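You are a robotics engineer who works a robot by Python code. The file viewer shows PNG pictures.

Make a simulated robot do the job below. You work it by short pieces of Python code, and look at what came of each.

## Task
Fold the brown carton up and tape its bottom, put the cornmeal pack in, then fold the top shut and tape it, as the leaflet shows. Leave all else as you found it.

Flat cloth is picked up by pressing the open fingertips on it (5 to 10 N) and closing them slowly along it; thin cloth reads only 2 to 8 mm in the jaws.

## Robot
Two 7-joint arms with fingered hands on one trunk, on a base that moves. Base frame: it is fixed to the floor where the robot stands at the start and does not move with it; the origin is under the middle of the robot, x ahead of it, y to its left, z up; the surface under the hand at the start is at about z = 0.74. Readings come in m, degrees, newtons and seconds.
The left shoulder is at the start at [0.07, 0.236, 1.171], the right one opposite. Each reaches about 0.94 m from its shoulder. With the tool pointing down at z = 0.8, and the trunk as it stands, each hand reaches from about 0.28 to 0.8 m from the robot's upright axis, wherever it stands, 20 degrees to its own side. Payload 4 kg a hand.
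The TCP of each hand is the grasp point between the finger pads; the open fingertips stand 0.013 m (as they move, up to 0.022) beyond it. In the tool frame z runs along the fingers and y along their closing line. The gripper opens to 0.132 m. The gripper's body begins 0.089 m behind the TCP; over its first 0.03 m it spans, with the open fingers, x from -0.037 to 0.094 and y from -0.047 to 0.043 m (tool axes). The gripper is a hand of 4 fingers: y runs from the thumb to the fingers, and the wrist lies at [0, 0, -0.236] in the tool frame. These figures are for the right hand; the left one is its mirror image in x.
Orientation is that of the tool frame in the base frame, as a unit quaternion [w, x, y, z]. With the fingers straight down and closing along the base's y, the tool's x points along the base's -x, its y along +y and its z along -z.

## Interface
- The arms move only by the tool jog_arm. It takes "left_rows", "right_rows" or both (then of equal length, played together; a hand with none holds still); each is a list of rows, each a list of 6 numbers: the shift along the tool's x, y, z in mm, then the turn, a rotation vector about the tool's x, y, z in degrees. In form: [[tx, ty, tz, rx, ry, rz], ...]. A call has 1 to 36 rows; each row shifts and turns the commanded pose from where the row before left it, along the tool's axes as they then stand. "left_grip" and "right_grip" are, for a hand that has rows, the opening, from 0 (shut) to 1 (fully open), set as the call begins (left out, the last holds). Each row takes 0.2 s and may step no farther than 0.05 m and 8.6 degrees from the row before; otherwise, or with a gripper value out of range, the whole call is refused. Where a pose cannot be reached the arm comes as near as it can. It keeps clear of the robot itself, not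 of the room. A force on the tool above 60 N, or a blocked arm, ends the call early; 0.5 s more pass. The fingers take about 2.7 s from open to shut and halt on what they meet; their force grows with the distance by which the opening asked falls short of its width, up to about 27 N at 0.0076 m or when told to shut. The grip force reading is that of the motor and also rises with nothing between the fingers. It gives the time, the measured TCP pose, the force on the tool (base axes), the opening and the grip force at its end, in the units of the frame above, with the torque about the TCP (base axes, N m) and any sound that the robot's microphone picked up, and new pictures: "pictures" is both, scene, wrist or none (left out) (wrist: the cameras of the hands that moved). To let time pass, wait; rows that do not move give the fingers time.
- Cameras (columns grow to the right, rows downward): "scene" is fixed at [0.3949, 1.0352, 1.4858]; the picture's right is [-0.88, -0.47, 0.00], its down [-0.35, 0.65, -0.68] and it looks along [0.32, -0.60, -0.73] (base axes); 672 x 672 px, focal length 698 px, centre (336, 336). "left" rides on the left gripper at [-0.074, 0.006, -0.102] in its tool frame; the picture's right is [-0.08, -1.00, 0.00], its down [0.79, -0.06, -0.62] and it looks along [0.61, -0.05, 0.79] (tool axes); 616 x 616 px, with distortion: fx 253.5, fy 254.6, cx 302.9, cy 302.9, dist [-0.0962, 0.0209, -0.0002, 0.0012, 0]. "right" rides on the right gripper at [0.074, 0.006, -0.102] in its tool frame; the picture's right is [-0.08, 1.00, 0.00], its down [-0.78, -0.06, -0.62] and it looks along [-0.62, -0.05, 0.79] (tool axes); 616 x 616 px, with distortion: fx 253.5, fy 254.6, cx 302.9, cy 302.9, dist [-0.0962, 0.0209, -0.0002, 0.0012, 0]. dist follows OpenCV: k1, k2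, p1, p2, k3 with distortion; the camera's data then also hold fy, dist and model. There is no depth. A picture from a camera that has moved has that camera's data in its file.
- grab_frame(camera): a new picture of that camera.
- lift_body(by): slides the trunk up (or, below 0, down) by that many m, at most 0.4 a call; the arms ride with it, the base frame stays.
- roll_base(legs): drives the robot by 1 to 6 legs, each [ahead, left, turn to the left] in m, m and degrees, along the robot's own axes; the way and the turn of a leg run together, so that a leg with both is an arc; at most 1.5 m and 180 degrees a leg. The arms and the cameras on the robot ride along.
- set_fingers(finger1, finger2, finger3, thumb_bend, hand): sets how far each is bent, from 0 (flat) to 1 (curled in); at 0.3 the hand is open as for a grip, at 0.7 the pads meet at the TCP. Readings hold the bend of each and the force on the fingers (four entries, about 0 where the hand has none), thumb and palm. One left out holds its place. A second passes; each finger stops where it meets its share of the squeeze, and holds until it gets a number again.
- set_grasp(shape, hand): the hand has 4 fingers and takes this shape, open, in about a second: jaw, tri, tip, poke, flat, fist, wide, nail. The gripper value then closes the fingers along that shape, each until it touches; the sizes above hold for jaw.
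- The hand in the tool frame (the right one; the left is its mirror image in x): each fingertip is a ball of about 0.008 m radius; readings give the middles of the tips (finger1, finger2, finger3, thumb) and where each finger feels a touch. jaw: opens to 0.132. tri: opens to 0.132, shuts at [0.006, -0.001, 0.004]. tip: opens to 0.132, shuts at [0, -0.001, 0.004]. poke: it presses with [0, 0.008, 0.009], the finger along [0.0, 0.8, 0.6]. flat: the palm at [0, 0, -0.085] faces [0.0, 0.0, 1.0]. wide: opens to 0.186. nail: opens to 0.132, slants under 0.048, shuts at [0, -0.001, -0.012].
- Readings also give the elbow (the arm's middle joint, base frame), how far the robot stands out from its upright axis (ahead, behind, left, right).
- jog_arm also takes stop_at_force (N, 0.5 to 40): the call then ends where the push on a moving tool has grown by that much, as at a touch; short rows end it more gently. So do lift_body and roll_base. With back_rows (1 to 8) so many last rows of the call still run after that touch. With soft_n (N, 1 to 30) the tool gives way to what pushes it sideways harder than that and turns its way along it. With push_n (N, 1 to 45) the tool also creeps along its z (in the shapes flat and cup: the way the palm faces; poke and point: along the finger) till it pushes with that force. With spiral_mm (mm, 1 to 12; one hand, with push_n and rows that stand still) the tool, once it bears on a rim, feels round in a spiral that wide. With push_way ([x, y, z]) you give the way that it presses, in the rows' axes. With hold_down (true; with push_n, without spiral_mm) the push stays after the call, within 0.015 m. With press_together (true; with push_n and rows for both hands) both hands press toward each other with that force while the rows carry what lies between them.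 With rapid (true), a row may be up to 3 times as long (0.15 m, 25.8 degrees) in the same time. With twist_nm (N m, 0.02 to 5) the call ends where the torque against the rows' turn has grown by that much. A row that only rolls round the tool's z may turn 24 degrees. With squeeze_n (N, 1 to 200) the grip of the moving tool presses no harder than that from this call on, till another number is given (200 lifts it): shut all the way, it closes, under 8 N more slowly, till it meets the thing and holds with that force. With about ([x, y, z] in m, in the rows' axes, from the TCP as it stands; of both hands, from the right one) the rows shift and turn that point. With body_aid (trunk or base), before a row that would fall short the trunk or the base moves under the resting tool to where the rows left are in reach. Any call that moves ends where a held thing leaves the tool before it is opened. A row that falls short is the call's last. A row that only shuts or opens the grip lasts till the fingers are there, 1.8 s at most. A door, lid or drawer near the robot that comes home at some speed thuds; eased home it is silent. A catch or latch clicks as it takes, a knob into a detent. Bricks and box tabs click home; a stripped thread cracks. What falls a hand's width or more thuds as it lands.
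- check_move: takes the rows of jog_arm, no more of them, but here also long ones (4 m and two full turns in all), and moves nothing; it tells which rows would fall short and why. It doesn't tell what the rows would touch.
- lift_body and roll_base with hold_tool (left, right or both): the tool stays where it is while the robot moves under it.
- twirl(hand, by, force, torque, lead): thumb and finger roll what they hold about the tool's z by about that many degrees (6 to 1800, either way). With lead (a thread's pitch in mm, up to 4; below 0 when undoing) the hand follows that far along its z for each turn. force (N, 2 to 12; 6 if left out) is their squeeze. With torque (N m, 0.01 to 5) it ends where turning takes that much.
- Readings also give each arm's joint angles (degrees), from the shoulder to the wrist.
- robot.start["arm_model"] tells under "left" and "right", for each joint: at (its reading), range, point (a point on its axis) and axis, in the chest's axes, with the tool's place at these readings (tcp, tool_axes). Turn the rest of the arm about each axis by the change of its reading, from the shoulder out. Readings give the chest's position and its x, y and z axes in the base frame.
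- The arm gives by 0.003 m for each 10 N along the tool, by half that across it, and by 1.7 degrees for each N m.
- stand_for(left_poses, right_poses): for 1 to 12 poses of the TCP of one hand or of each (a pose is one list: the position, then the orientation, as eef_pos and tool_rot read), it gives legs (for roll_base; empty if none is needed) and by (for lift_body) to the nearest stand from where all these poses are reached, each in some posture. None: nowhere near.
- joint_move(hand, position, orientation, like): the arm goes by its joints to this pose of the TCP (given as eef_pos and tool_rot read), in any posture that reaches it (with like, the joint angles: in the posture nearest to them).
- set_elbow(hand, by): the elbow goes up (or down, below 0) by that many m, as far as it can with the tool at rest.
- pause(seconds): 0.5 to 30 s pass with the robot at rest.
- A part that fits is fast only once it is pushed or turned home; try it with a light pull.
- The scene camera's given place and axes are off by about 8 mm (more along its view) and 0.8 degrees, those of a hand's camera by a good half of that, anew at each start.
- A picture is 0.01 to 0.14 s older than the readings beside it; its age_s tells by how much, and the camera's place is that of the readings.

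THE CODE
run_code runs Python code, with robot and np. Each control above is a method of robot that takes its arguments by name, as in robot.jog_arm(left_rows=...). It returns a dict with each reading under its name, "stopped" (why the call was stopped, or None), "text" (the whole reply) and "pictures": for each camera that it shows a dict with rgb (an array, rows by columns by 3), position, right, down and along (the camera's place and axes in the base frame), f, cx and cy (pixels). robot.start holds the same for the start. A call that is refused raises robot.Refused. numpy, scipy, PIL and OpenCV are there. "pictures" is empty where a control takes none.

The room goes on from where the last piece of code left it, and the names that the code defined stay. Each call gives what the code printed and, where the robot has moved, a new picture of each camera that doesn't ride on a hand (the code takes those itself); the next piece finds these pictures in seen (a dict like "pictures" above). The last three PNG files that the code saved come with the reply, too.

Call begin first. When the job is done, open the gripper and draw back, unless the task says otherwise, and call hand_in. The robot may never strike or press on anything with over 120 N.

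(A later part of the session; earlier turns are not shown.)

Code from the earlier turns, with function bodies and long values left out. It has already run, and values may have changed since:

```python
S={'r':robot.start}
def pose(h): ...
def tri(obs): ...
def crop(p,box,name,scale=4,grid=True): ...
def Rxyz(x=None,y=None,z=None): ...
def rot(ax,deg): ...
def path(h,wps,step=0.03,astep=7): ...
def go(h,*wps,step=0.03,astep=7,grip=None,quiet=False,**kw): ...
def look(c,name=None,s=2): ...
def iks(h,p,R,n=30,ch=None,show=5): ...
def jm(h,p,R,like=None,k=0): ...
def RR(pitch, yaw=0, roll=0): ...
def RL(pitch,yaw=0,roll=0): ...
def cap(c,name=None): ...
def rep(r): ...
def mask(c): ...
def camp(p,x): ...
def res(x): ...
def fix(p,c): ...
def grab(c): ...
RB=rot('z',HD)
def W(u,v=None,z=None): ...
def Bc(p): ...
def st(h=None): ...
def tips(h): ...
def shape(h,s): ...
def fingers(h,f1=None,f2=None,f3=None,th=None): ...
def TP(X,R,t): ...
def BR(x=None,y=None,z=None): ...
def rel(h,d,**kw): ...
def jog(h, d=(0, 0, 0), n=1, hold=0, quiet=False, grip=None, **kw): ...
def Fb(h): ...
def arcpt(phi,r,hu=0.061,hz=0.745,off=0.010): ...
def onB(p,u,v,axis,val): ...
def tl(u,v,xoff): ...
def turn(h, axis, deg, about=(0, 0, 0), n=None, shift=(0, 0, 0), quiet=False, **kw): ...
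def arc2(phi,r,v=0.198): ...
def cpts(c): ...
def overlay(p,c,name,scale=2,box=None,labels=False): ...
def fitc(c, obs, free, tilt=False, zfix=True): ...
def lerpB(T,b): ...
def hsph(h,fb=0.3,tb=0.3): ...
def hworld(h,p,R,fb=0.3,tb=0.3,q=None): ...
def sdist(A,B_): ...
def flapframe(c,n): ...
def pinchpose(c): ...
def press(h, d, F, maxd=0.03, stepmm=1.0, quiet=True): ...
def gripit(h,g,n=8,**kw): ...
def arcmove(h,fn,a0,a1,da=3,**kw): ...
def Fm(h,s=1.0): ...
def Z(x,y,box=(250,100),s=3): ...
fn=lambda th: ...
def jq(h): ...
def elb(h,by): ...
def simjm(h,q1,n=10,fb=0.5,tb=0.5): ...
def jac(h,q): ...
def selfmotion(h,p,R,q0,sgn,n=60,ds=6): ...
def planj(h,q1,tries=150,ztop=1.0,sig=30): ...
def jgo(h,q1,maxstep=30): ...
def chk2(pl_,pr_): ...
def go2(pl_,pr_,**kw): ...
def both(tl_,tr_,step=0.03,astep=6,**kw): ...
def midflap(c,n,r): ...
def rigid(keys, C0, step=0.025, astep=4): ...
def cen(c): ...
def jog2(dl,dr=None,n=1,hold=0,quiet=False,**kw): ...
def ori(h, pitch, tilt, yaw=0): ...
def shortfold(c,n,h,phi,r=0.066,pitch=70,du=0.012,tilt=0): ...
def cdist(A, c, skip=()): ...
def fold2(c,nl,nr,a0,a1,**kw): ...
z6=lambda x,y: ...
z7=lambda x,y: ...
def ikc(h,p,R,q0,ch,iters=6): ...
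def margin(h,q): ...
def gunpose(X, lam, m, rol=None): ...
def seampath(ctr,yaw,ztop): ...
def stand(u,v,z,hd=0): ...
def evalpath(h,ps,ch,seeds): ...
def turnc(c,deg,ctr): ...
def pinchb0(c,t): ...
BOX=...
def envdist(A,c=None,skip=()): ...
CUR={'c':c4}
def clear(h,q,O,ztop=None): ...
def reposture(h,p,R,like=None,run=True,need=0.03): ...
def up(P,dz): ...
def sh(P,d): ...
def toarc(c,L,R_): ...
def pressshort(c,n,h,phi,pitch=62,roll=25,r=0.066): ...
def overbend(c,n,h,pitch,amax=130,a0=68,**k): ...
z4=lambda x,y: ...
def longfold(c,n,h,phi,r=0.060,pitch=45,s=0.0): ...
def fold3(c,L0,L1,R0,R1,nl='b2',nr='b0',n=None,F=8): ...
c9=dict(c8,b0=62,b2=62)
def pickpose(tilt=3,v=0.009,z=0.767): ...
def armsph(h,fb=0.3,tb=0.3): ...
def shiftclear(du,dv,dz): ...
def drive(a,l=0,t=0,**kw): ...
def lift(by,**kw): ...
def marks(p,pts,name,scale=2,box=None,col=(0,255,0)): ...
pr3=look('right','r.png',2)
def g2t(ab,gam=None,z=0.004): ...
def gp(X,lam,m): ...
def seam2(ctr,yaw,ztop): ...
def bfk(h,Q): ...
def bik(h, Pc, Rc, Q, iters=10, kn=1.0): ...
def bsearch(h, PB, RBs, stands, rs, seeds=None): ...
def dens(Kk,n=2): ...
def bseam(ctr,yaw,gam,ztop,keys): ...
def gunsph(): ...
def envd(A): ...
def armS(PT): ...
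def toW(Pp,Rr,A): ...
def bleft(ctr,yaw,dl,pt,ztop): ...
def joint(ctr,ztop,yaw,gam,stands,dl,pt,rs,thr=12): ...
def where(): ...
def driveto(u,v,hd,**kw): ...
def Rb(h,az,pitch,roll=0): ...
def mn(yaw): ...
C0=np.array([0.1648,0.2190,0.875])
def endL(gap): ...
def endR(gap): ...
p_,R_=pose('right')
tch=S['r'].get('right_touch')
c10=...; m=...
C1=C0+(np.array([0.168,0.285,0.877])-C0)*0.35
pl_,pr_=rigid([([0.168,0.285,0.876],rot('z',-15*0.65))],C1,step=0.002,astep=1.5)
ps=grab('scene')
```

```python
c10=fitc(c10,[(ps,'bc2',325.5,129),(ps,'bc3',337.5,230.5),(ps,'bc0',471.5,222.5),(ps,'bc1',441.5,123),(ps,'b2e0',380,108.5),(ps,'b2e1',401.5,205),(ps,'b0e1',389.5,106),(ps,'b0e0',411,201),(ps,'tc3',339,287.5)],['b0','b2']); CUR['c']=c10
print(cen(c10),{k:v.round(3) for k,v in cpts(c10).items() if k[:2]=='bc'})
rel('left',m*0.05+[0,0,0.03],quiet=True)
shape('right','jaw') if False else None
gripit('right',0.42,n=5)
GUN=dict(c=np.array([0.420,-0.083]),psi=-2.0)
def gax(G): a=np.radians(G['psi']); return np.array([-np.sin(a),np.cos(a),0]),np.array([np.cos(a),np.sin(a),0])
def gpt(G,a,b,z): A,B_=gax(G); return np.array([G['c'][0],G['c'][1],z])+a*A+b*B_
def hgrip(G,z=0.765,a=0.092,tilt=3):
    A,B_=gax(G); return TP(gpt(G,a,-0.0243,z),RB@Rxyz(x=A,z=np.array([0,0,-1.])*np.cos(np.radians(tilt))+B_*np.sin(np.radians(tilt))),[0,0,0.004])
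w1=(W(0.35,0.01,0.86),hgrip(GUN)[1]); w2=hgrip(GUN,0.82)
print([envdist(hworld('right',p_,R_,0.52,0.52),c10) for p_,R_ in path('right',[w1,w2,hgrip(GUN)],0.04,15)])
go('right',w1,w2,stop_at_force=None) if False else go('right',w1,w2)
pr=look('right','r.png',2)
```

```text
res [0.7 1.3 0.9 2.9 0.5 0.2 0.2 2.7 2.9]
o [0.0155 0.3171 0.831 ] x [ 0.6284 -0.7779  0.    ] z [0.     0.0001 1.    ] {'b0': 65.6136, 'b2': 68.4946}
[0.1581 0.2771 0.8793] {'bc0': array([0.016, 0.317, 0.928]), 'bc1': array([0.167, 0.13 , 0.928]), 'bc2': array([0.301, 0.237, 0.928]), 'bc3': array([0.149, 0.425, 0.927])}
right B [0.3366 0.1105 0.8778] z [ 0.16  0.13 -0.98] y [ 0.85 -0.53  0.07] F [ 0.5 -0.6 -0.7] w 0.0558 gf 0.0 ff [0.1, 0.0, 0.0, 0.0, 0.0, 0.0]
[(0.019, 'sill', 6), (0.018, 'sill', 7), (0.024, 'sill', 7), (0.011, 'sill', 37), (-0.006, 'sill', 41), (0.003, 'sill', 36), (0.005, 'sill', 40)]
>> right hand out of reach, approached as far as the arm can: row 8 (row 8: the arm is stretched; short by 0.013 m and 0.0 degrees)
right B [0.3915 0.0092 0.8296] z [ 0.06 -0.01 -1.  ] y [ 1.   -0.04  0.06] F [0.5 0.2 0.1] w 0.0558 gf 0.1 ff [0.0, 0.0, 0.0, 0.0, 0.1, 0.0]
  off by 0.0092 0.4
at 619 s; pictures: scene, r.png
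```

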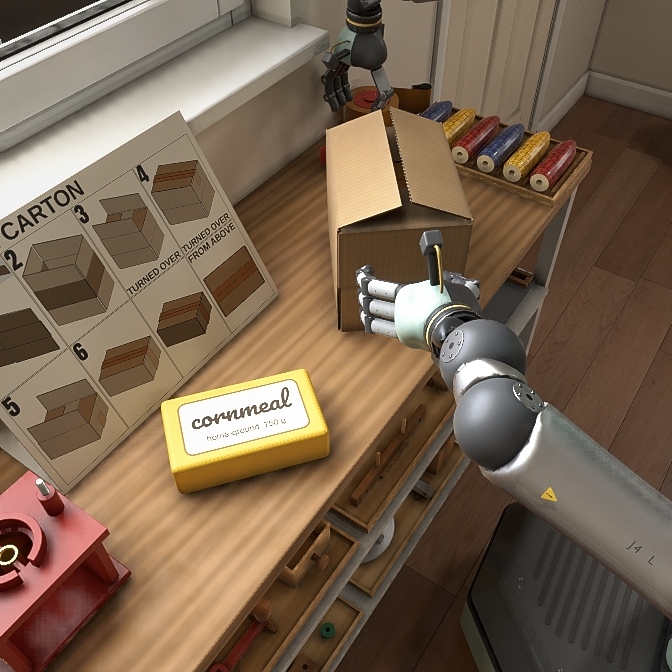

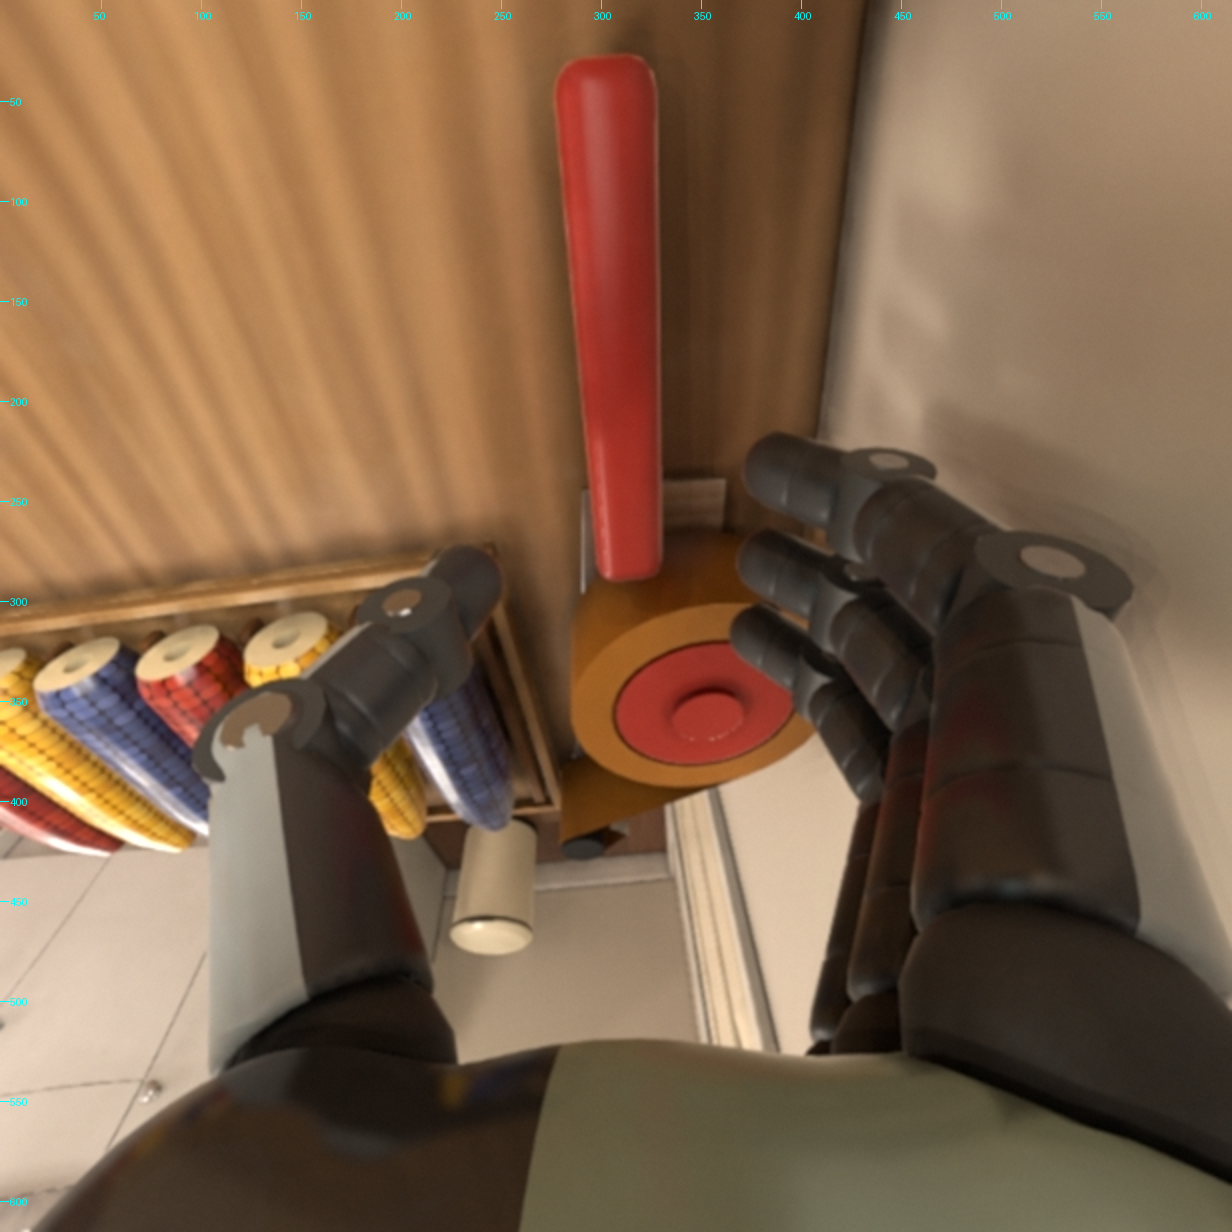

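```python
jog('right',(-0.02,0,0),n=2,hold=1)
driveto(-0.34,0.27,3,hold_tool='both')
st(); print(jq('right'))
for nm,uv,z in [('hub',(354,358),0.803),('roller',(291,424),0.798),('blade',(310,415),0.795),('h root',(313,289),0.781),('h end',(303,28),0.781)]: print(nm,onB(pr,*uv,2,z).round(4))
x=tri([(pr,354,358),(pr3,354,440)]); print(Bc(x[0]),x[1])
x=tri([(pr,291,424),(pr3,267,489)]); print(Bc(x[0]),x[1])
x=tri([(pr,310,415),(pr3,291,481)]); print(Bc(x[0]),x[1])
x=tri([(pr,290,245),(pr3,286,288)]); print('plate',Bc(x[0]),x[1])
x=tri([(pr,313,289),(pr3,317,362)]); print('hroot',Bc(x[0]),x[1])
```

```text
right B [0.3673 0.0097 0.8295] z [ 0.05 -0.   -1.  ] y [ 1.   -0.04  0.05] F [ 0.2  0.1 -0.5] w 0.0558 gf 0.0 ff [0.0, 0.0, 0.1, 0.1, 0.0, 0.1]
base at [-0.401  0.289] hd 5.2 chest z 1.2517
base [-0.3372  0.2726  0.    ] -3.5
base at [-0.337  0.273] hd 3.1 chest z 1.2521
left B [0.034  0.4452 0.9068] z [ 0.66 -0.63 -0.42] y [ 0.69  0.72 -0.  ] F [-0.   0.3 -0.4] w 0.0792 gf 0.0 ff [0.0, 0.0, 0.1, 0.0, 0.0, 0.0]
right B [0.3666 0.0111 0.83  ] z [ 0.05 -0.   -1.  ] y [ 1.   -0.04  0.05] F [-0.5 -0.7  0.3] w 0.0558 gf 0.2 ff [0.0, 0.0, 0.1, 0.1, 0.0, 0.0]
[  41.     4.     3.5   62.9    4.2 -100.8   -4.1]
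hub [ 0.4198 -0.08    0.803 ]
roller [ 0.3571 -0.1818  0.798 ]
blade [ 0.3781 -0.1726  0.795 ]
h root [ 0.3948 -0.0282  0.781 ]
h end [0.4024 0.1042 0.781 ]
[ 0.4205 -0.0849  0.7991] [0.0002, 0.0002]
[ 0.3574 -0.1829  0.7974] [0.0005, 0.0005]
[ 0.3786 -0.1733  0.7945] [0.0005, 0.0005]
plate [ 0.3819 -0.0087  0.747 ] [0.0004, 0.0004]
hroot [ 0.3956 -0.0228  0.7883] [0.001, 0.001]
at 622 s; pictures: scene
```

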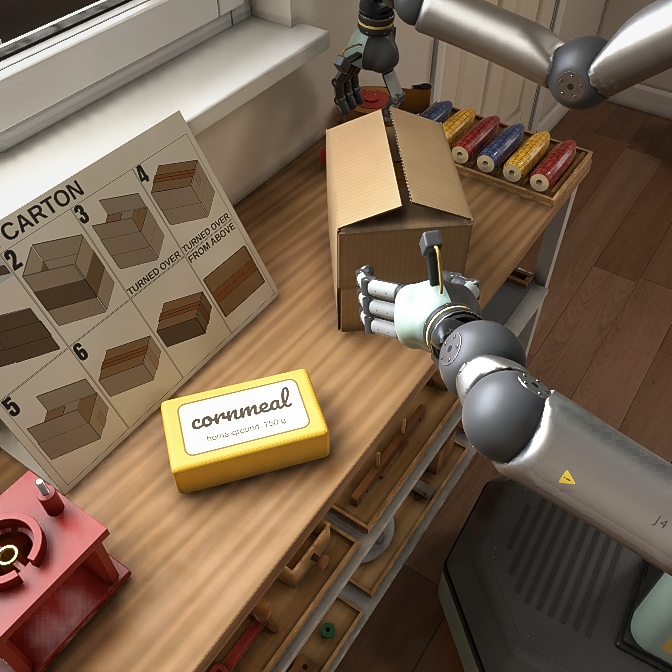

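```python
GROL=np.array([-0.1013,-0.058]); HB=-0.0275
def hgrip(G,z=0.767,a=0.096,tilt=3):
    A,B_=gax(G); return TP(gpt(G,a,HB,z),RB@Rxyz(x=A,z=np.array([0,0,-1.])*np.cos(np.radians(tilt))+B_*np.sin(np.radians(tilt))),[0,0,0.004])
G0=dict(c=np.array([0.4205,-0.085]),psi=-3.2)
GS=dict(c=np.array([0.372,0.035]),psi=26.)
Gs=[G0,dict(c=np.array([0.418,-0.08]),psi=18.),dict(c=np.array([0.408,-0.02]),psi=24.),dict(c=np.array([0.395,0.015]),psi=26.),GS]
print([envdist(hworld('right',p_,R_,0.63,0.63),c10,skip=('bench',)) for p_,R_ in path('right',[hgrip(g) for g in Gs],0.025,8)])
go('right',sh(hgrip(G0,0.80),(-0.006,0,0)),hgrip(G0),step=0.015,stop_at_force=10)
if not S['r']['stopped']:
    gripit('right',0,n=6); print(S['r']['right_fingertips'])
pr=look('right','r.png',1)
```

```text
[(0.013, 'sill', 37), (0.01, 'sill', 36), (0.003, 'sill', 40), (0.015, 'sill', 40), (0.015, 'tray', 31), (0.007, 'tray', 31), (0.023, 'tray', 32), (0.034, 'sill', 40), (0.038, 'sill', 40), (0.046, 'sill', 40), (0.031, 'w1', 41), (0.016, 'w1', 41), (0.001, 'w1', 41)]
right B [0.3996 0.0101 0.7715] z [ 0.05 -0.   -1.  ] y [ 1.   -0.06  0.05] F [ 0.4  0.7 -0.3] w 0.0558 gf 0.0 ff [0.0, 0.1, 0.0, 0.0, 0.0, 0.1]
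right B [0.3995 0.0101 0.771 ] z [ 0.05 -0.01 -1.  ] y [ 1.   -0.06  0.05] F [ 0.2 -0.4  0.6] w 0.0193 gf 27.2 ff [7.6, 7.5, 8.0, 0.0, 23.1, 0.0]
[[0.0229, 0.013, 0.005], [0.0001, 0.0127, 0.0047], [-0.023, 0.0125, 0.0046], [0.0, -0.0208, 0.0035]]
at 628 s; pictures: scene, r.png
```

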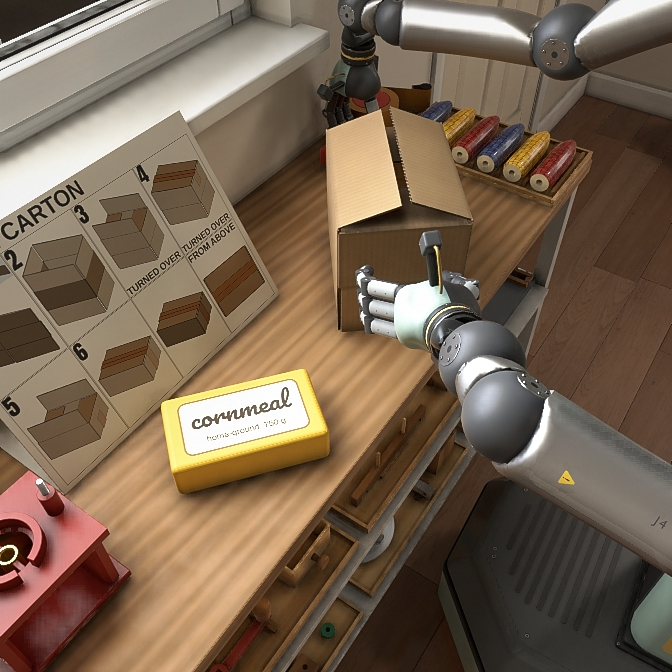

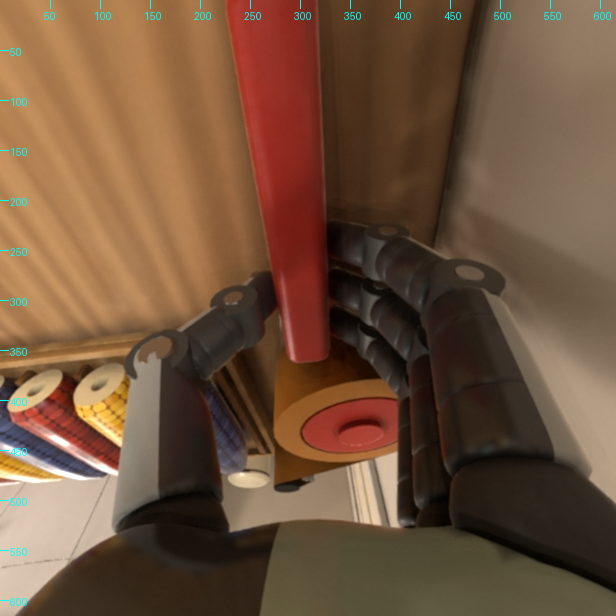

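```python
GS=dict(c=np.array([0.382,0.029]),psi=26.)
Gs=[dict(c=np.array([0.420,-0.08]),psi=17.),dict(c=np.array([0.413,-0.02]),psi=24.),dict(c=np.array([0.400,0.015]),psi=26.),GS]
print([envdist(hworld('right',p_,R_,0.63,0.63),c10,skip=('bench',)) for p_,R_ in path('right',[hgrip(g) for g in Gs],0.025,8)])
for g in Gs:
    go('right',hgrip(g,0.768),step=0.006,astep=2,stop_at_force=8)
    print(S['r']['right_torque'],S['r']['right_fingertips'])
    if S['r']['stopped']: break
pr=look('right','r.png',2)
```

```text
[(0.013, 'sill', 40), (0.015, 'tray', 31), (0.009, 'tray', 31), (0.024, 'tray', 32), (0.03, 'sill', 40), (0.033, 'sill', 40), (0.041, 'sill', 40), (0.034, 'w1', 41), (0.012, 'w1', 41)]
right B [0.3654 0.0032 0.7705] z [ 0.06  0.02 -1.  ] y [0.95 0.29 0.06] F [ 0.8 -0.9 -0.3] w 0.0192 gf 25.8 ff [8.4, 7.4, 8.2, 0.1, 24.2, 0.1]
[0.0, -0.04, -0.03] [[0.0229, 0.013, 0.005], [0.0001, 0.0127, 0.0047], [-0.023, 0.0125, 0.0046], [0.0, -0.0208, 0.0035]]
right B [0.348  0.0578 0.7726] z [ 0.04  0.02 -1.  ] y [0.91 0.4  0.05] F [-0.2 -0.6 -0.1] w 0.0194 gf 27.5 ff [8.3, 7.5, 9.0, 0.0, 24.7, 0.0]
[0.05, -0.01, -0.01] [[0.0229, 0.013, 0.005], [0.0001, 0.0127, 0.0047], [-0.024, 0.0135, 0.0035], [0.0, -0.0208, 0.0035]]
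right B [0.3322 0.0875 0.7714] z [ 0.05  0.02 -1.  ] y [0.9  0.44 0.05] F [ 0.1 -0.6  0.1] w 0.0194 gf 26.8 ff [8.7, 7.5, 8.8, 0.0, 25.1, 0.0]
[0.04, -0.02, -0.06] [[0.0229, 0.013, 0.005], [0.0001, 0.0127, 0.0047], [-0.024, 0.0135, 0.0035], [0.0, -0.0208, 0.0035]]
right B [0.3157 0.1056 0.7718] z [ 0.05  0.02 -1.  ] y [0.9  0.44 0.05] F [ 0.6 -0.1  0.6] w 0.0194 gf 27.0 ff [8.1, 7.6, 9.6, 0.0, 24.8, 0.1]
[0.04, 0.01, 0.01] [[0.0229, 0.013, 0.005], [0.0001, 0.0127, 0.0047], [-0.024, 0.0135, 0.0035], [0.0, -0.0208, 0.0035]]
at 637 s; pictures: scene, r.png
```

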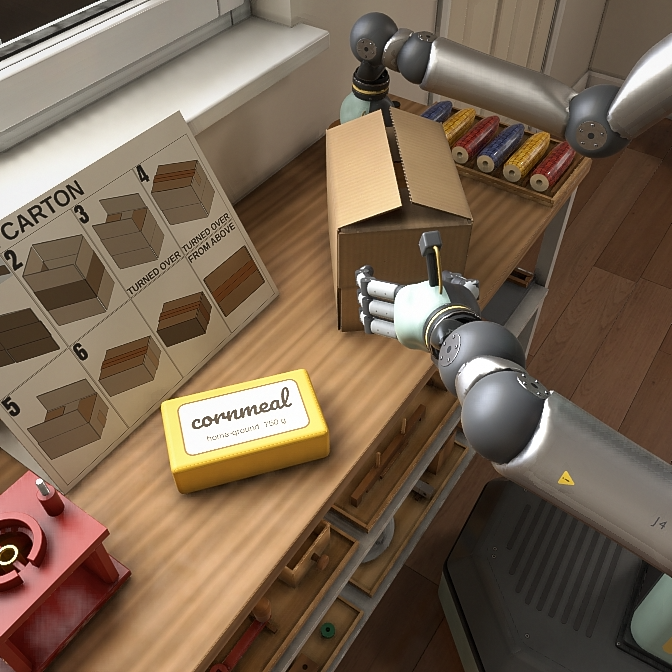

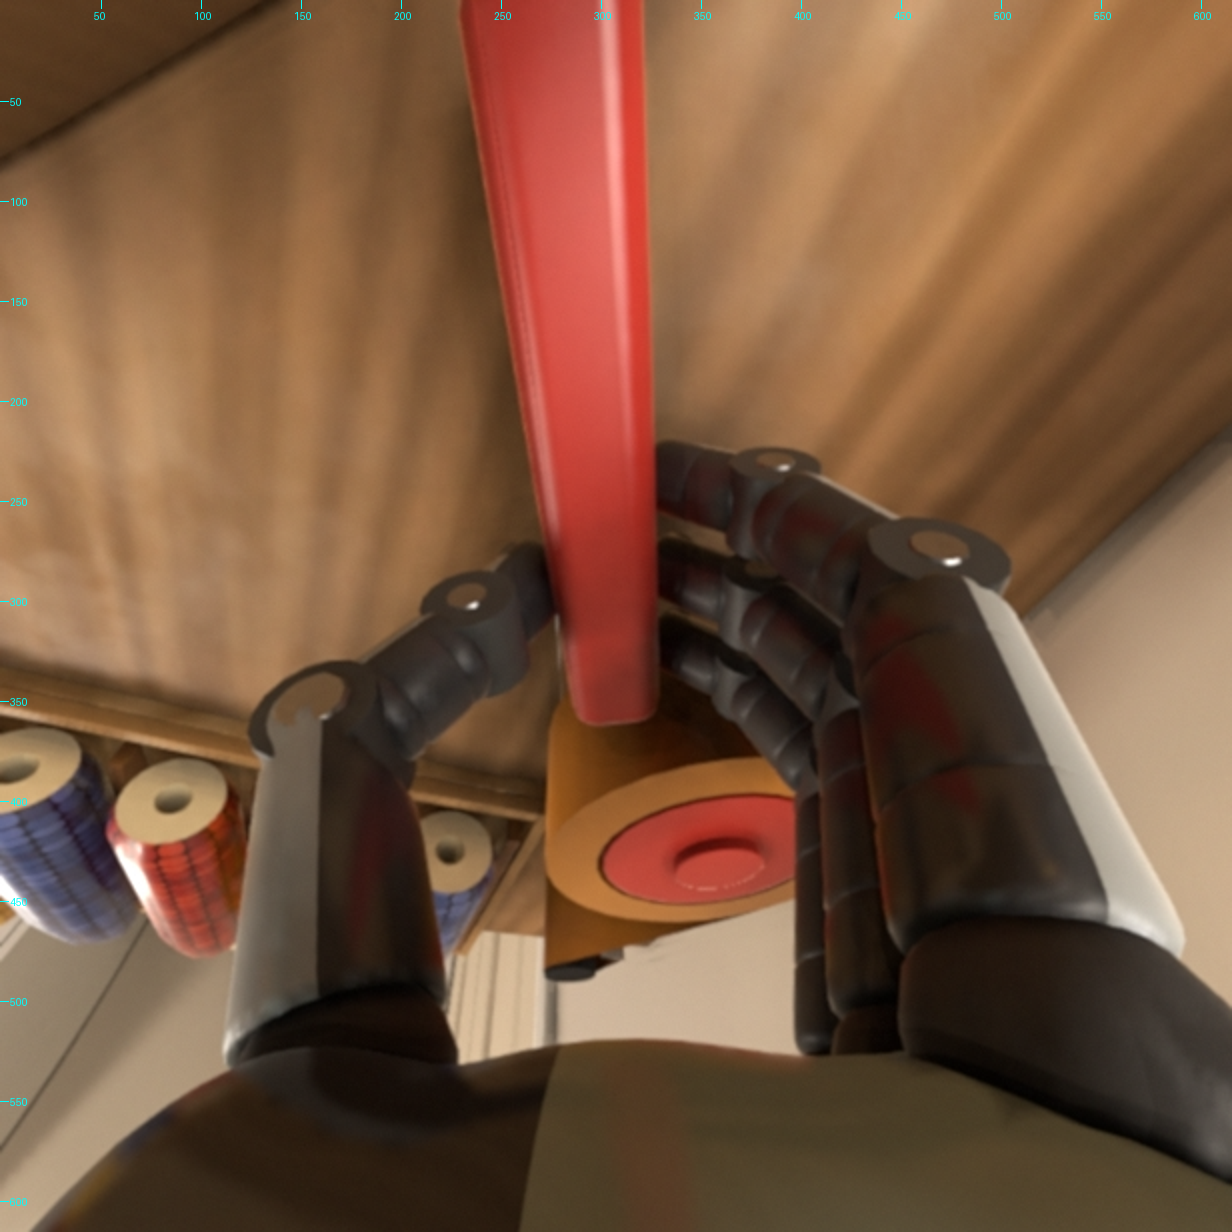

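```python
HSPOT=pose('right')
gripit('right',0.4,n=4)
rel('right',(0.006,-0.008,0.055),step=0.02)
GAM=28.
G1=dict(c=np.array([0.378,0.027]),psi=26.)
def rgrip(G,z=0.772,tilt=0,gam=None):
    A,B_=gax(dict(psi=G['psi']-(GAM if gam is None else gam))); return TP(gpt(G,0,0,z),RB@Rxyz(x=A,z=np.array([0,0,-1.])*np.cos(np.radians(tilt))+B_*np.sin(np.radians(tilt))),[0,-0.001,0.005])
w=sh(rgrip(G1,0.822),(-0.025,-0.01,0))
print([envdist(hworld('right',p_,R_,0.3,0.3),c10,skip=('bench',)) for p_,R_ in path('right',[w,rgrip(G1,0.815),rgrip(G1)],0.015,8)])
go('right',w,step=0.02)
gripit('right',1.0,n=5)
pr=look('right','r.png',2)
```

```text
right B [0.316  0.1041 0.7722] z [ 0.05  0.02 -1.  ] y [0.9  0.44 0.05] F [ 0.4 -0.7  0.8] w 0.0525 gf 0.1 ff [0.0, 0.0, 0.1, 0.0, 0.1, 0.0]
right B [0.3223 0.0977 0.8285] z [ 0.05  0.02 -1.  ] y [0.9  0.44 0.05] F [-0.4 -0.1  0.2] w 0.0525 gf 0.0 ff [0.0, 0.1, 0.0, 0.0, 0.1, 0.0]
[(0.037, 'w1', 41), (0.037, 'sill', 38), (0.032, 'sill', 38), (0.029, 'sill', 36), (0.023, 'sill', 37), (0.02, 'sill', 37), (0.007, 'sill', 37), (-0.005, 'sill', 37), (-0.002, 'sill', 36), (0.002, 'sill', 36), (0.002, 'sill', 40)]
right B [0.3534 0.0151 0.8263] z [-0.  0. -1.] y [ 1.   -0.04 -0.  ] F [ 0.3 -0.2 -0.7] w 0.0525 gf 0.0 ff [0.0, 0.1, 0.0, 0.0, 0.0, 0.0]
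right B [0.3532 0.0156 0.8262] z [-0.  0. -1.] y [ 1.   -0.03 -0.  ] F [-0.5  0.  -0.4] w 0.1324 gf 0.0 ff [0.0, 0.0, 0.0, 0.0, 0.0, 0.1]
at 644 s; pictures: scene, r.png
```

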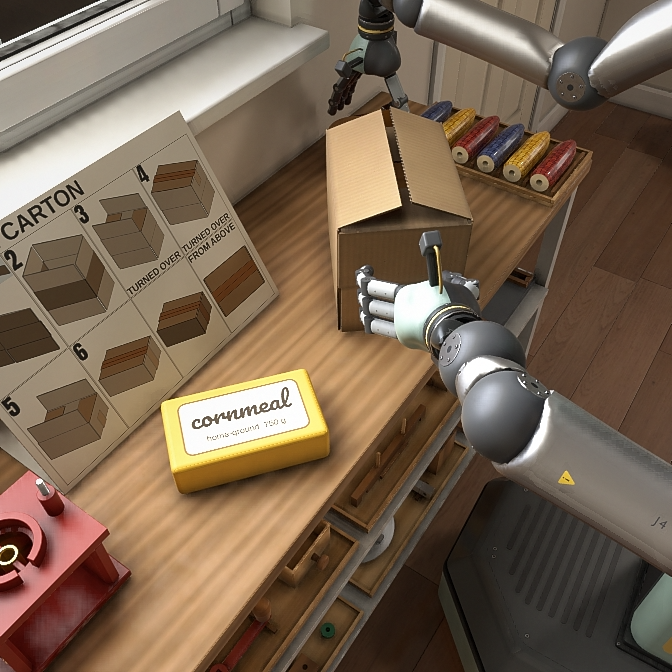

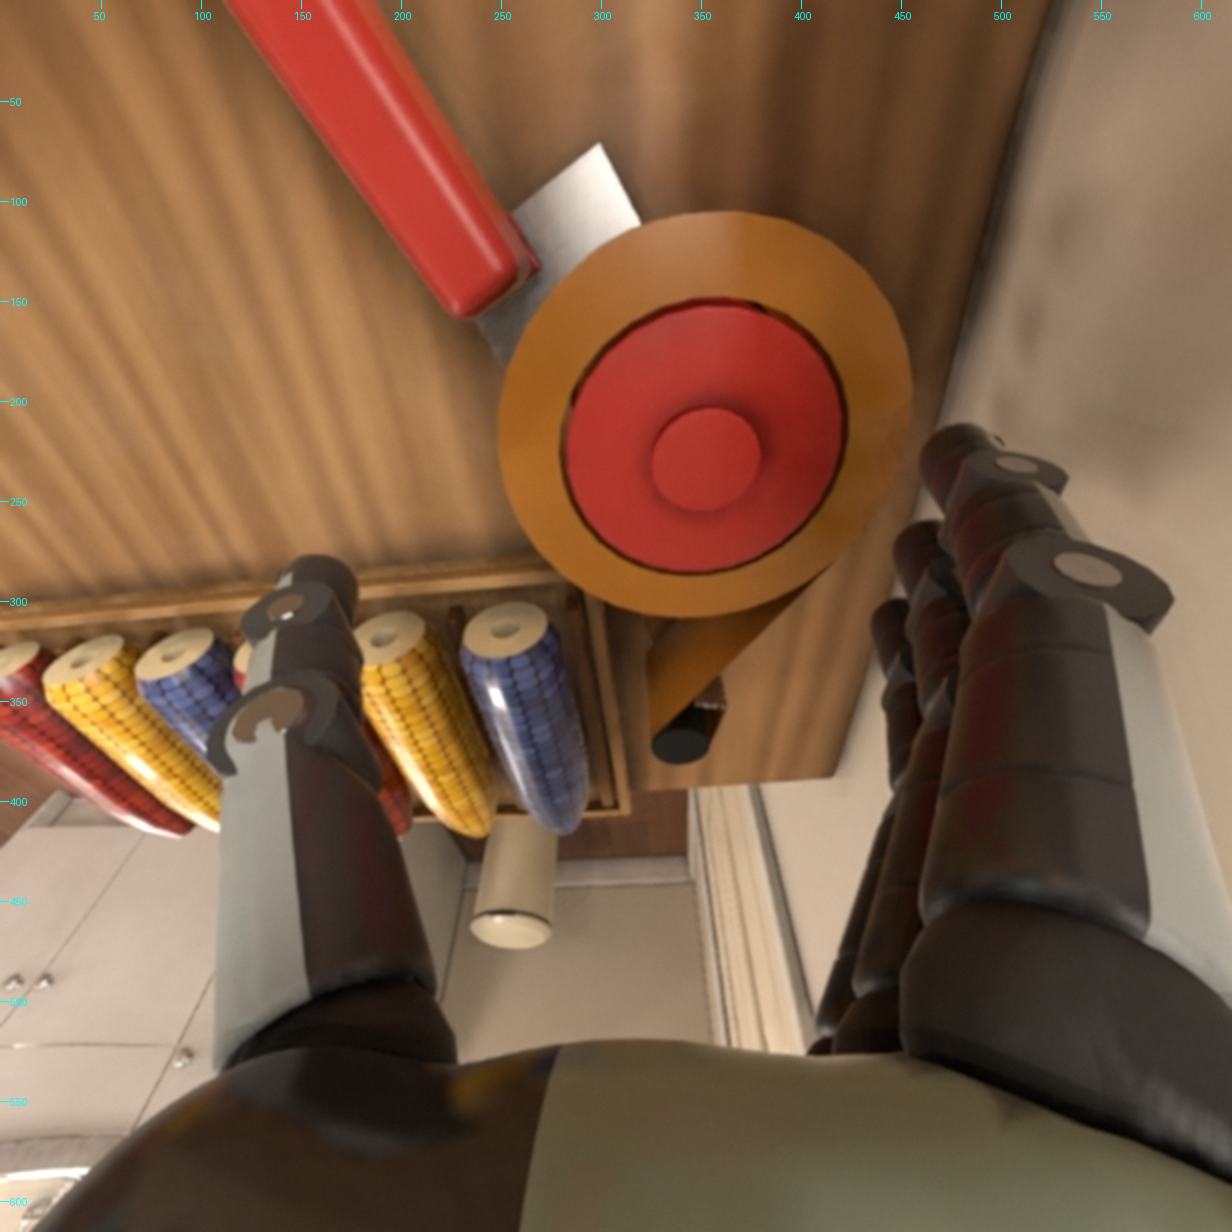

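```python
prA=pr
def circ(pts):
    pts=np.array(pts)[:,:2]; A=np.c_[2*pts,np.ones(len(pts))]; s=np.linalg.lstsq(A,(pts**2).sum(1),rcond=None)[0]; return s[:2],np.sqrt(s[2]+s[:2]@s[:2])
rim=[(360,105.5),(420,125),(455,190),(440,245),(400,290),(345,308),(290,297),(255,255),(248,210),(270,152),(315,113)]
print(circ([onB(prA,*uv,2,0.796) for uv in rim]))
for nm,uv,z in [('hub',(353,229.5),0.803),('roller',(340,372),0.7975),('blade',(354,352),0.795),('plate',(299,71),0.742),('h1',(228,158),0.781),('h2',(114,2),0.781),('h3',(262,130),0.781),('h4',(160,2),0.781)]: print(nm,onB(prA,*uv,2,z).round(4))
rel('right',(0.012,-0.165,0.03),step=0.03)
prB=grab('right'); crop(prB,(220,20,440,300),'r.png',5)
crop(prA,(310,310,380,390),'r2.png',12)
```

```text
(array([0.3788, 0.0275]), np.float64(0.053696360177499645))
hub [0.3798 0.0295 0.803 ]
roller [ 0.3719 -0.0906  0.7975]
blade [ 0.383  -0.0705  0.795 ]
plate [0.3595 0.1014 0.742 ]
h1 [0.3198 0.0658 0.781 ]
h2 [0.2888 0.1269 0.781 ]
h3 [0.3395 0.0759 0.781 ]
h4 [0.3072 0.1249 0.781 ]
right B [ 0.3646 -0.1497  0.8568] z [-0.  0. -1.] y [ 1.   -0.03 -0.  ] F [ 0.3  0.2 -0.4] w 0.1324 gf 0.1 ff [0.0, 0.0, 0.1, 0.1, 0.0, 0.1]
at 646 s; pictures: scene, r.png, r2.png
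```

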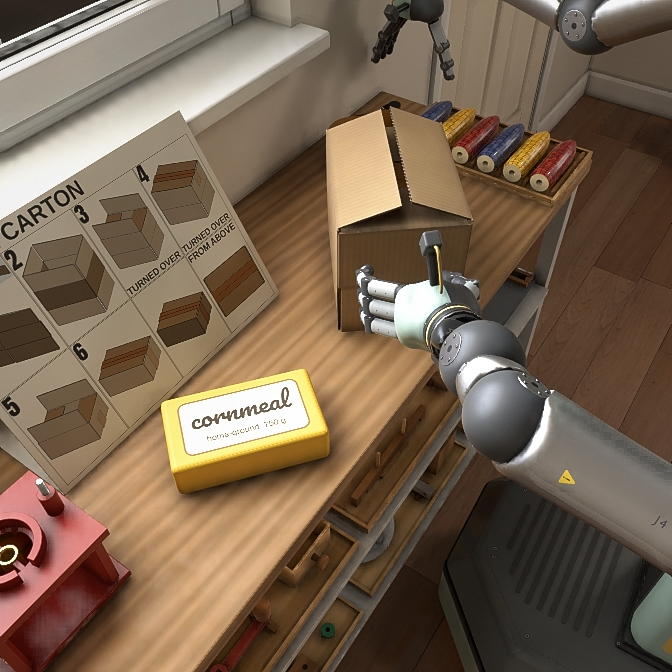

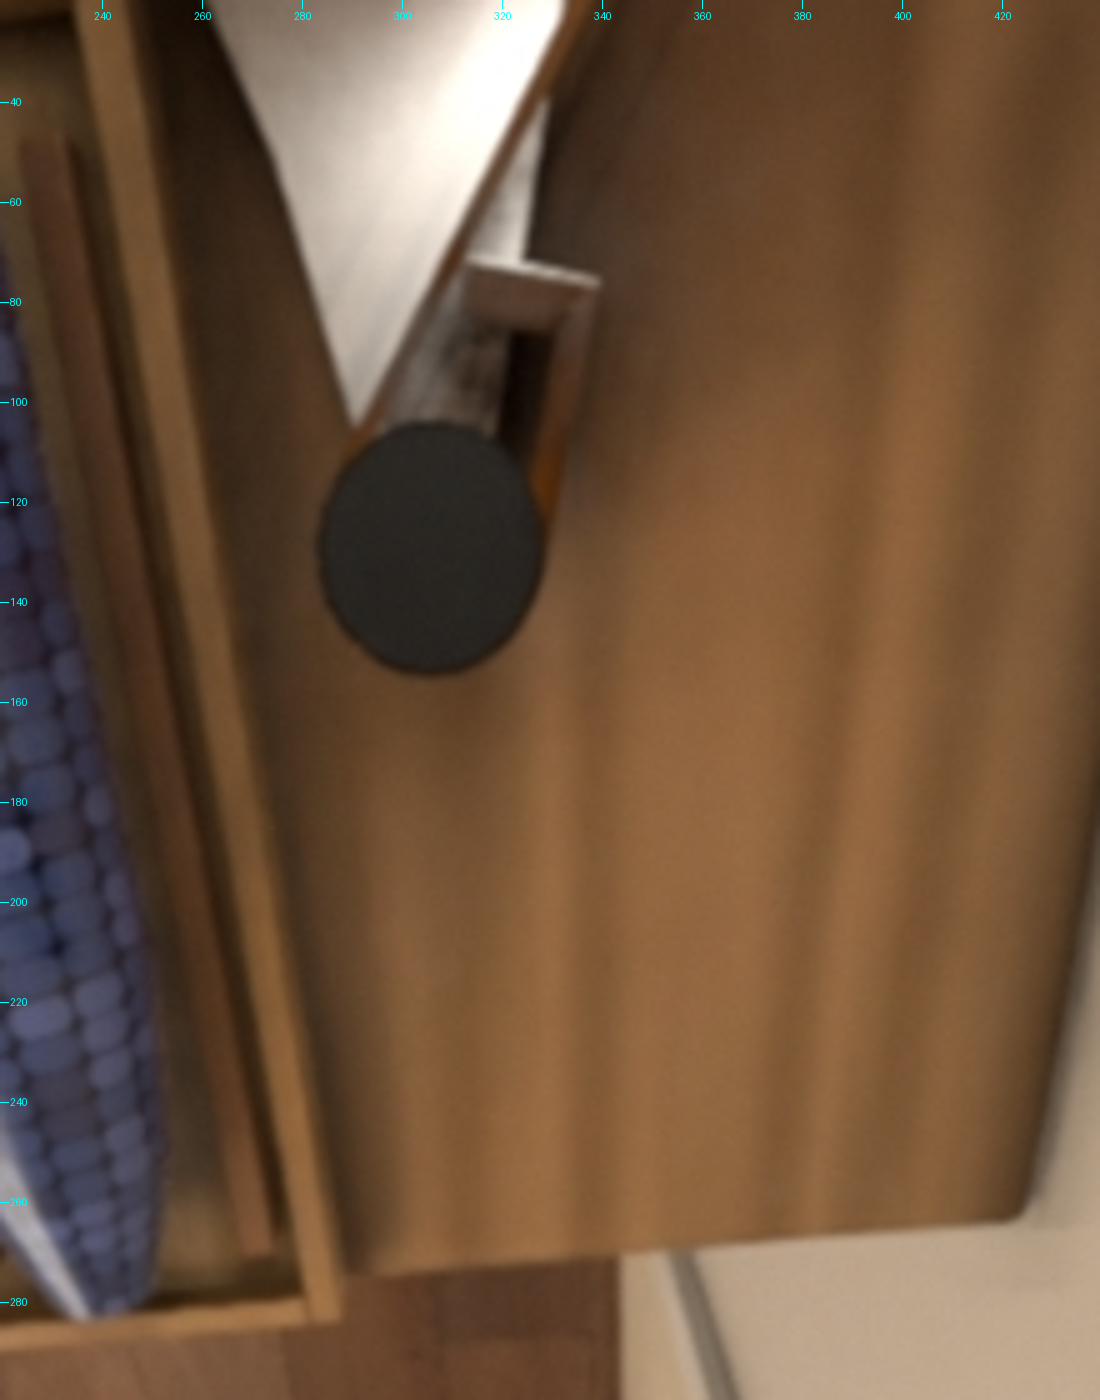

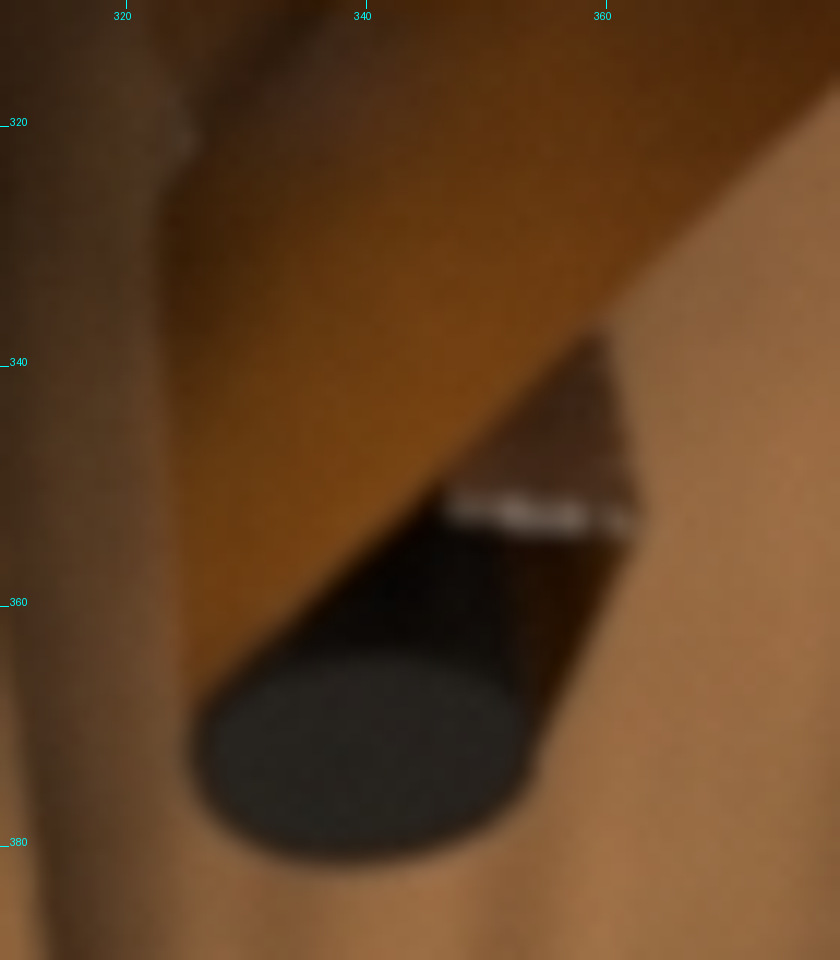

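```python
rc=np.array([0.3788,0.0275]); G1=dict(c=rc,psi=26.5); A_,B_=gax(G1)
for nm,a,b in [('roller',(339.5,372.5),(306,129.5)),('bladetip',(363,353),(339.5,76)),('bladeroot',(346,351.5),(313,71.5))]:
    x,e=tri([(prA,*a),(prB,*b)]); x=Bc(x); d=x-np.r_[rc,0]; print(nm,x.round(4),e,'a,b',round(d@A_,4),round(d@B_,4))
print(circ([onB(prB,*uv,2,0.7975) for uv in [(306,104),(328.5,127),(306,154.5),(283.5,130),(322,112),(290,148)]]))
w=sh(rgrip(G1,0.83,tilt=4),(-0.012,-0.012,0))
print([envdist(hworld('right',p_,R_,0.3,0.3),c10,skip=('bench',)) for p_,R_ in path('right',[w,sh(rgrip(G1,0.805,4),(-0.004,-0.003,0)),rgrip(G1,0.772,4)],0.03,8)])
go('right',w,step=0.03)
go('right',sh(rgrip(G1,0.805,4),(-0.004,-0.003,0)),rgrip(G1,0.772,2),step=0.01,stop_at_force=6)
print(S['r'].get('right_touch'))
pr=look('right','r.png',1)
```

```text
roller [ 0.3715 -0.0929  0.7963] [0.0, 0.0] a,b -0.1045 -0.0602
bladetip [ 0.3899 -0.0716  0.7957] [0.0001, 0.0001] a,b -0.0936 -0.0343
bladeroot [ 0.3771 -0.0685  0.7957] [0.0002, 0.0002] a,b -0.0852 -0.0444
(array([ 0.3714, -0.0933]), np.float64(0.01180693565317227))
[(0.022, 'wall', 0), (0.022, 'wall', 0), (0.021, 'wall', 0), (0.021, 'wall', 0), (0.02, 'wall', 0), (0.015, 'sill', 37), (0.009, 'sill', 37), (0.01, 'wall', 0), (0.008, 'wall', 0)]
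right B [0.368  0.0148 0.8356] z [ 0.08 -0.   -1.  ] y [ 1.   -0.02  0.08] F [-1.   0.6  0.7] w 0.1324 gf 0.0 ff [0.1, 0.1, 0.1, 0.1, 0.0, 0.0]
right B [0.3784 0.0282 0.7761] z [ 0.03  0.   -1.  ] y [ 1.   -0.03  0.03] F [-0.6  0.5 -0.5] w 0.1324 gf 0.0 ff [0.0, 0.0, 0.0, 0.0, 0.0, 0.0]
None
at 650 s; pictures: scene, r.png
```

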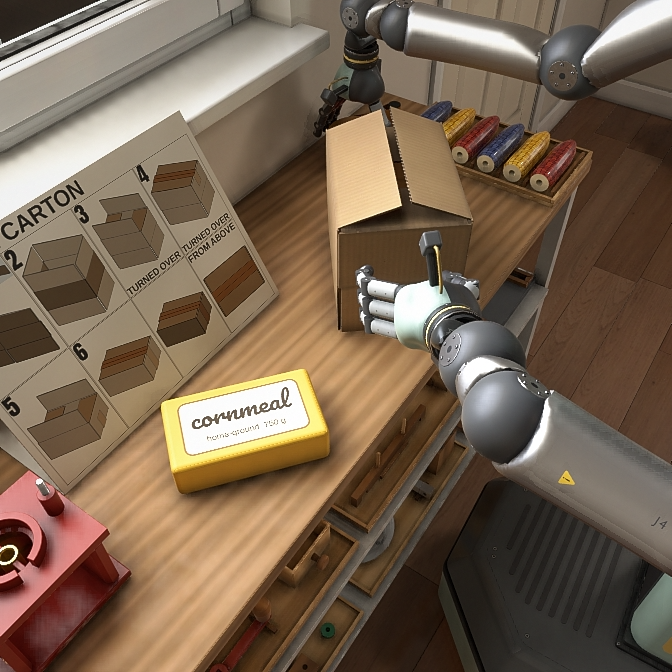

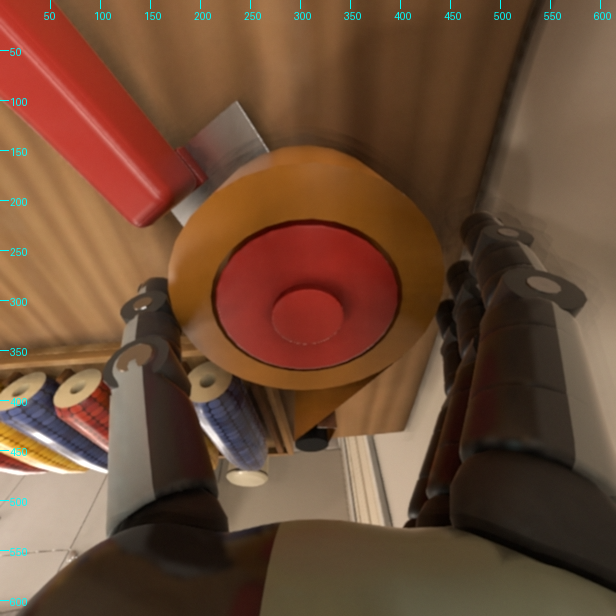

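```python
go('right',rgrip(G1,0.775,0),step=0.005,astep=1,stop_at_force=6)
gripit('right',0,n=5)
r=S['r']; print(r['right_fingertips'],r.get('right_touch'),r['right_bend'],r['right_torque'])
prC=look('right','r.png',1)
turn('right','z',5,n=3,twist_nm=0.6); print(S['r']['right_torque'])
prD=look('right','r2.png',1)
```

```text
right B [0.381  0.0269 0.7797] z [ 0. -0. -1.] y [ 1.   -0.03  0.  ] F [ 0.1  0.  -0.3] w 0.1324 gf 0.1 ff [0.0, 0.1, 0.1, 0.0, 0.0, 0.0]
right B [0.3827 0.0261 0.7796] z [ 0. -0. -1.] y [ 1.   -0.03  0.  ] F [-1.1 -0.1 -0.7] w 0.0941 gf 26.7 ff [10.1, 9.7, 9.9, 0.0, 30.4, 0.0]
[[0.0231, 0.0526, 0.0056], [-0.0001, 0.0565, 0.0046], [-0.0226, 0.0508, 0.0051], [-0.0005, -0.0606, 0.0043]] [[0.0217, 0.0493, 0.0044], [0.0006, 0.0516, 0.0047], [-0.0214, 0.0454, 0.0047], [0.0004, -0.0549, -0.0165]] [0.42, 0.41, 0.45, 0.4] [-0.02, -0.09, 0.01]
right B [0.3831 0.0263 0.7795] z [ 0. -0. -1.] y [1.   0.06 0.  ] F [-0.  -0.6  0.7] w 0.094 gf 26.9 ff [10.4, 9.9, 10.2, 0.0, 30.3, 0.1]
[-0.07, -0.11, -0.07]
at 654 s; pictures: scene, r.png, r2.png
```

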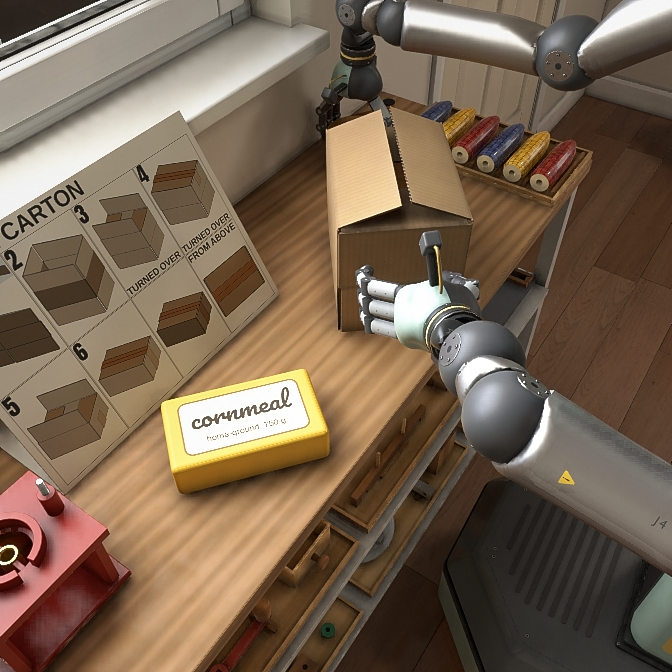

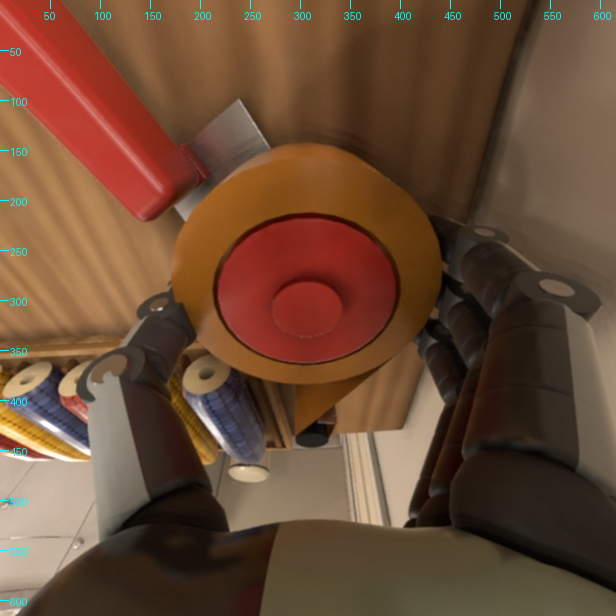

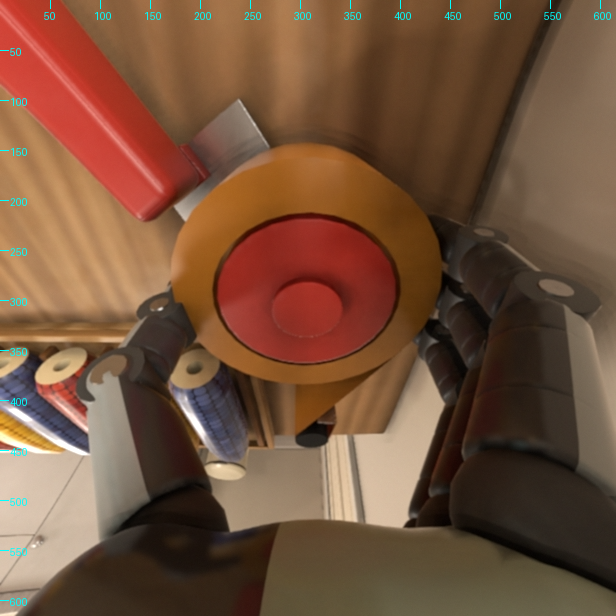

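```python
RSPOT=pose('right')
rel('right',(-0.003,-0.002,0.02),step=0.007)
print(Fm('right',1.0),(RB.T@S['r']['right_torque']).round(3))
prE=look('right','r.png',2)
print(S['r']['right_fingertips'],S['r'].get('right_touch'))
```

```text
right B [0.3784 0.0252 0.7991] z [ 0.01 -0.   -1.  ] y [1.   0.06 0.01] F [-0.2 -0.2 -3. ] w 0.0937 gf 27.1 ff [10.6, 10.0, 10.2, 0.0, 30.1, 0.0]
[ 0.3  0.3 -4.3] [-0.054 -0.057 -0.04 ]
[[0.0231, 0.0526, 0.0056], [-0.0001, 0.0565, 0.0046], [-0.0226, 0.0508, 0.0051], [-0.0005, -0.0606, 0.0043]] [[0.0211, 0.0491, 0.0055], [-0.0006, 0.0505, 0.0048], [-0.0207, 0.0449, 0.0046], [0.0005, -0.0538, -0.0162]]
at 656 s; pictures: scene, r.png
```

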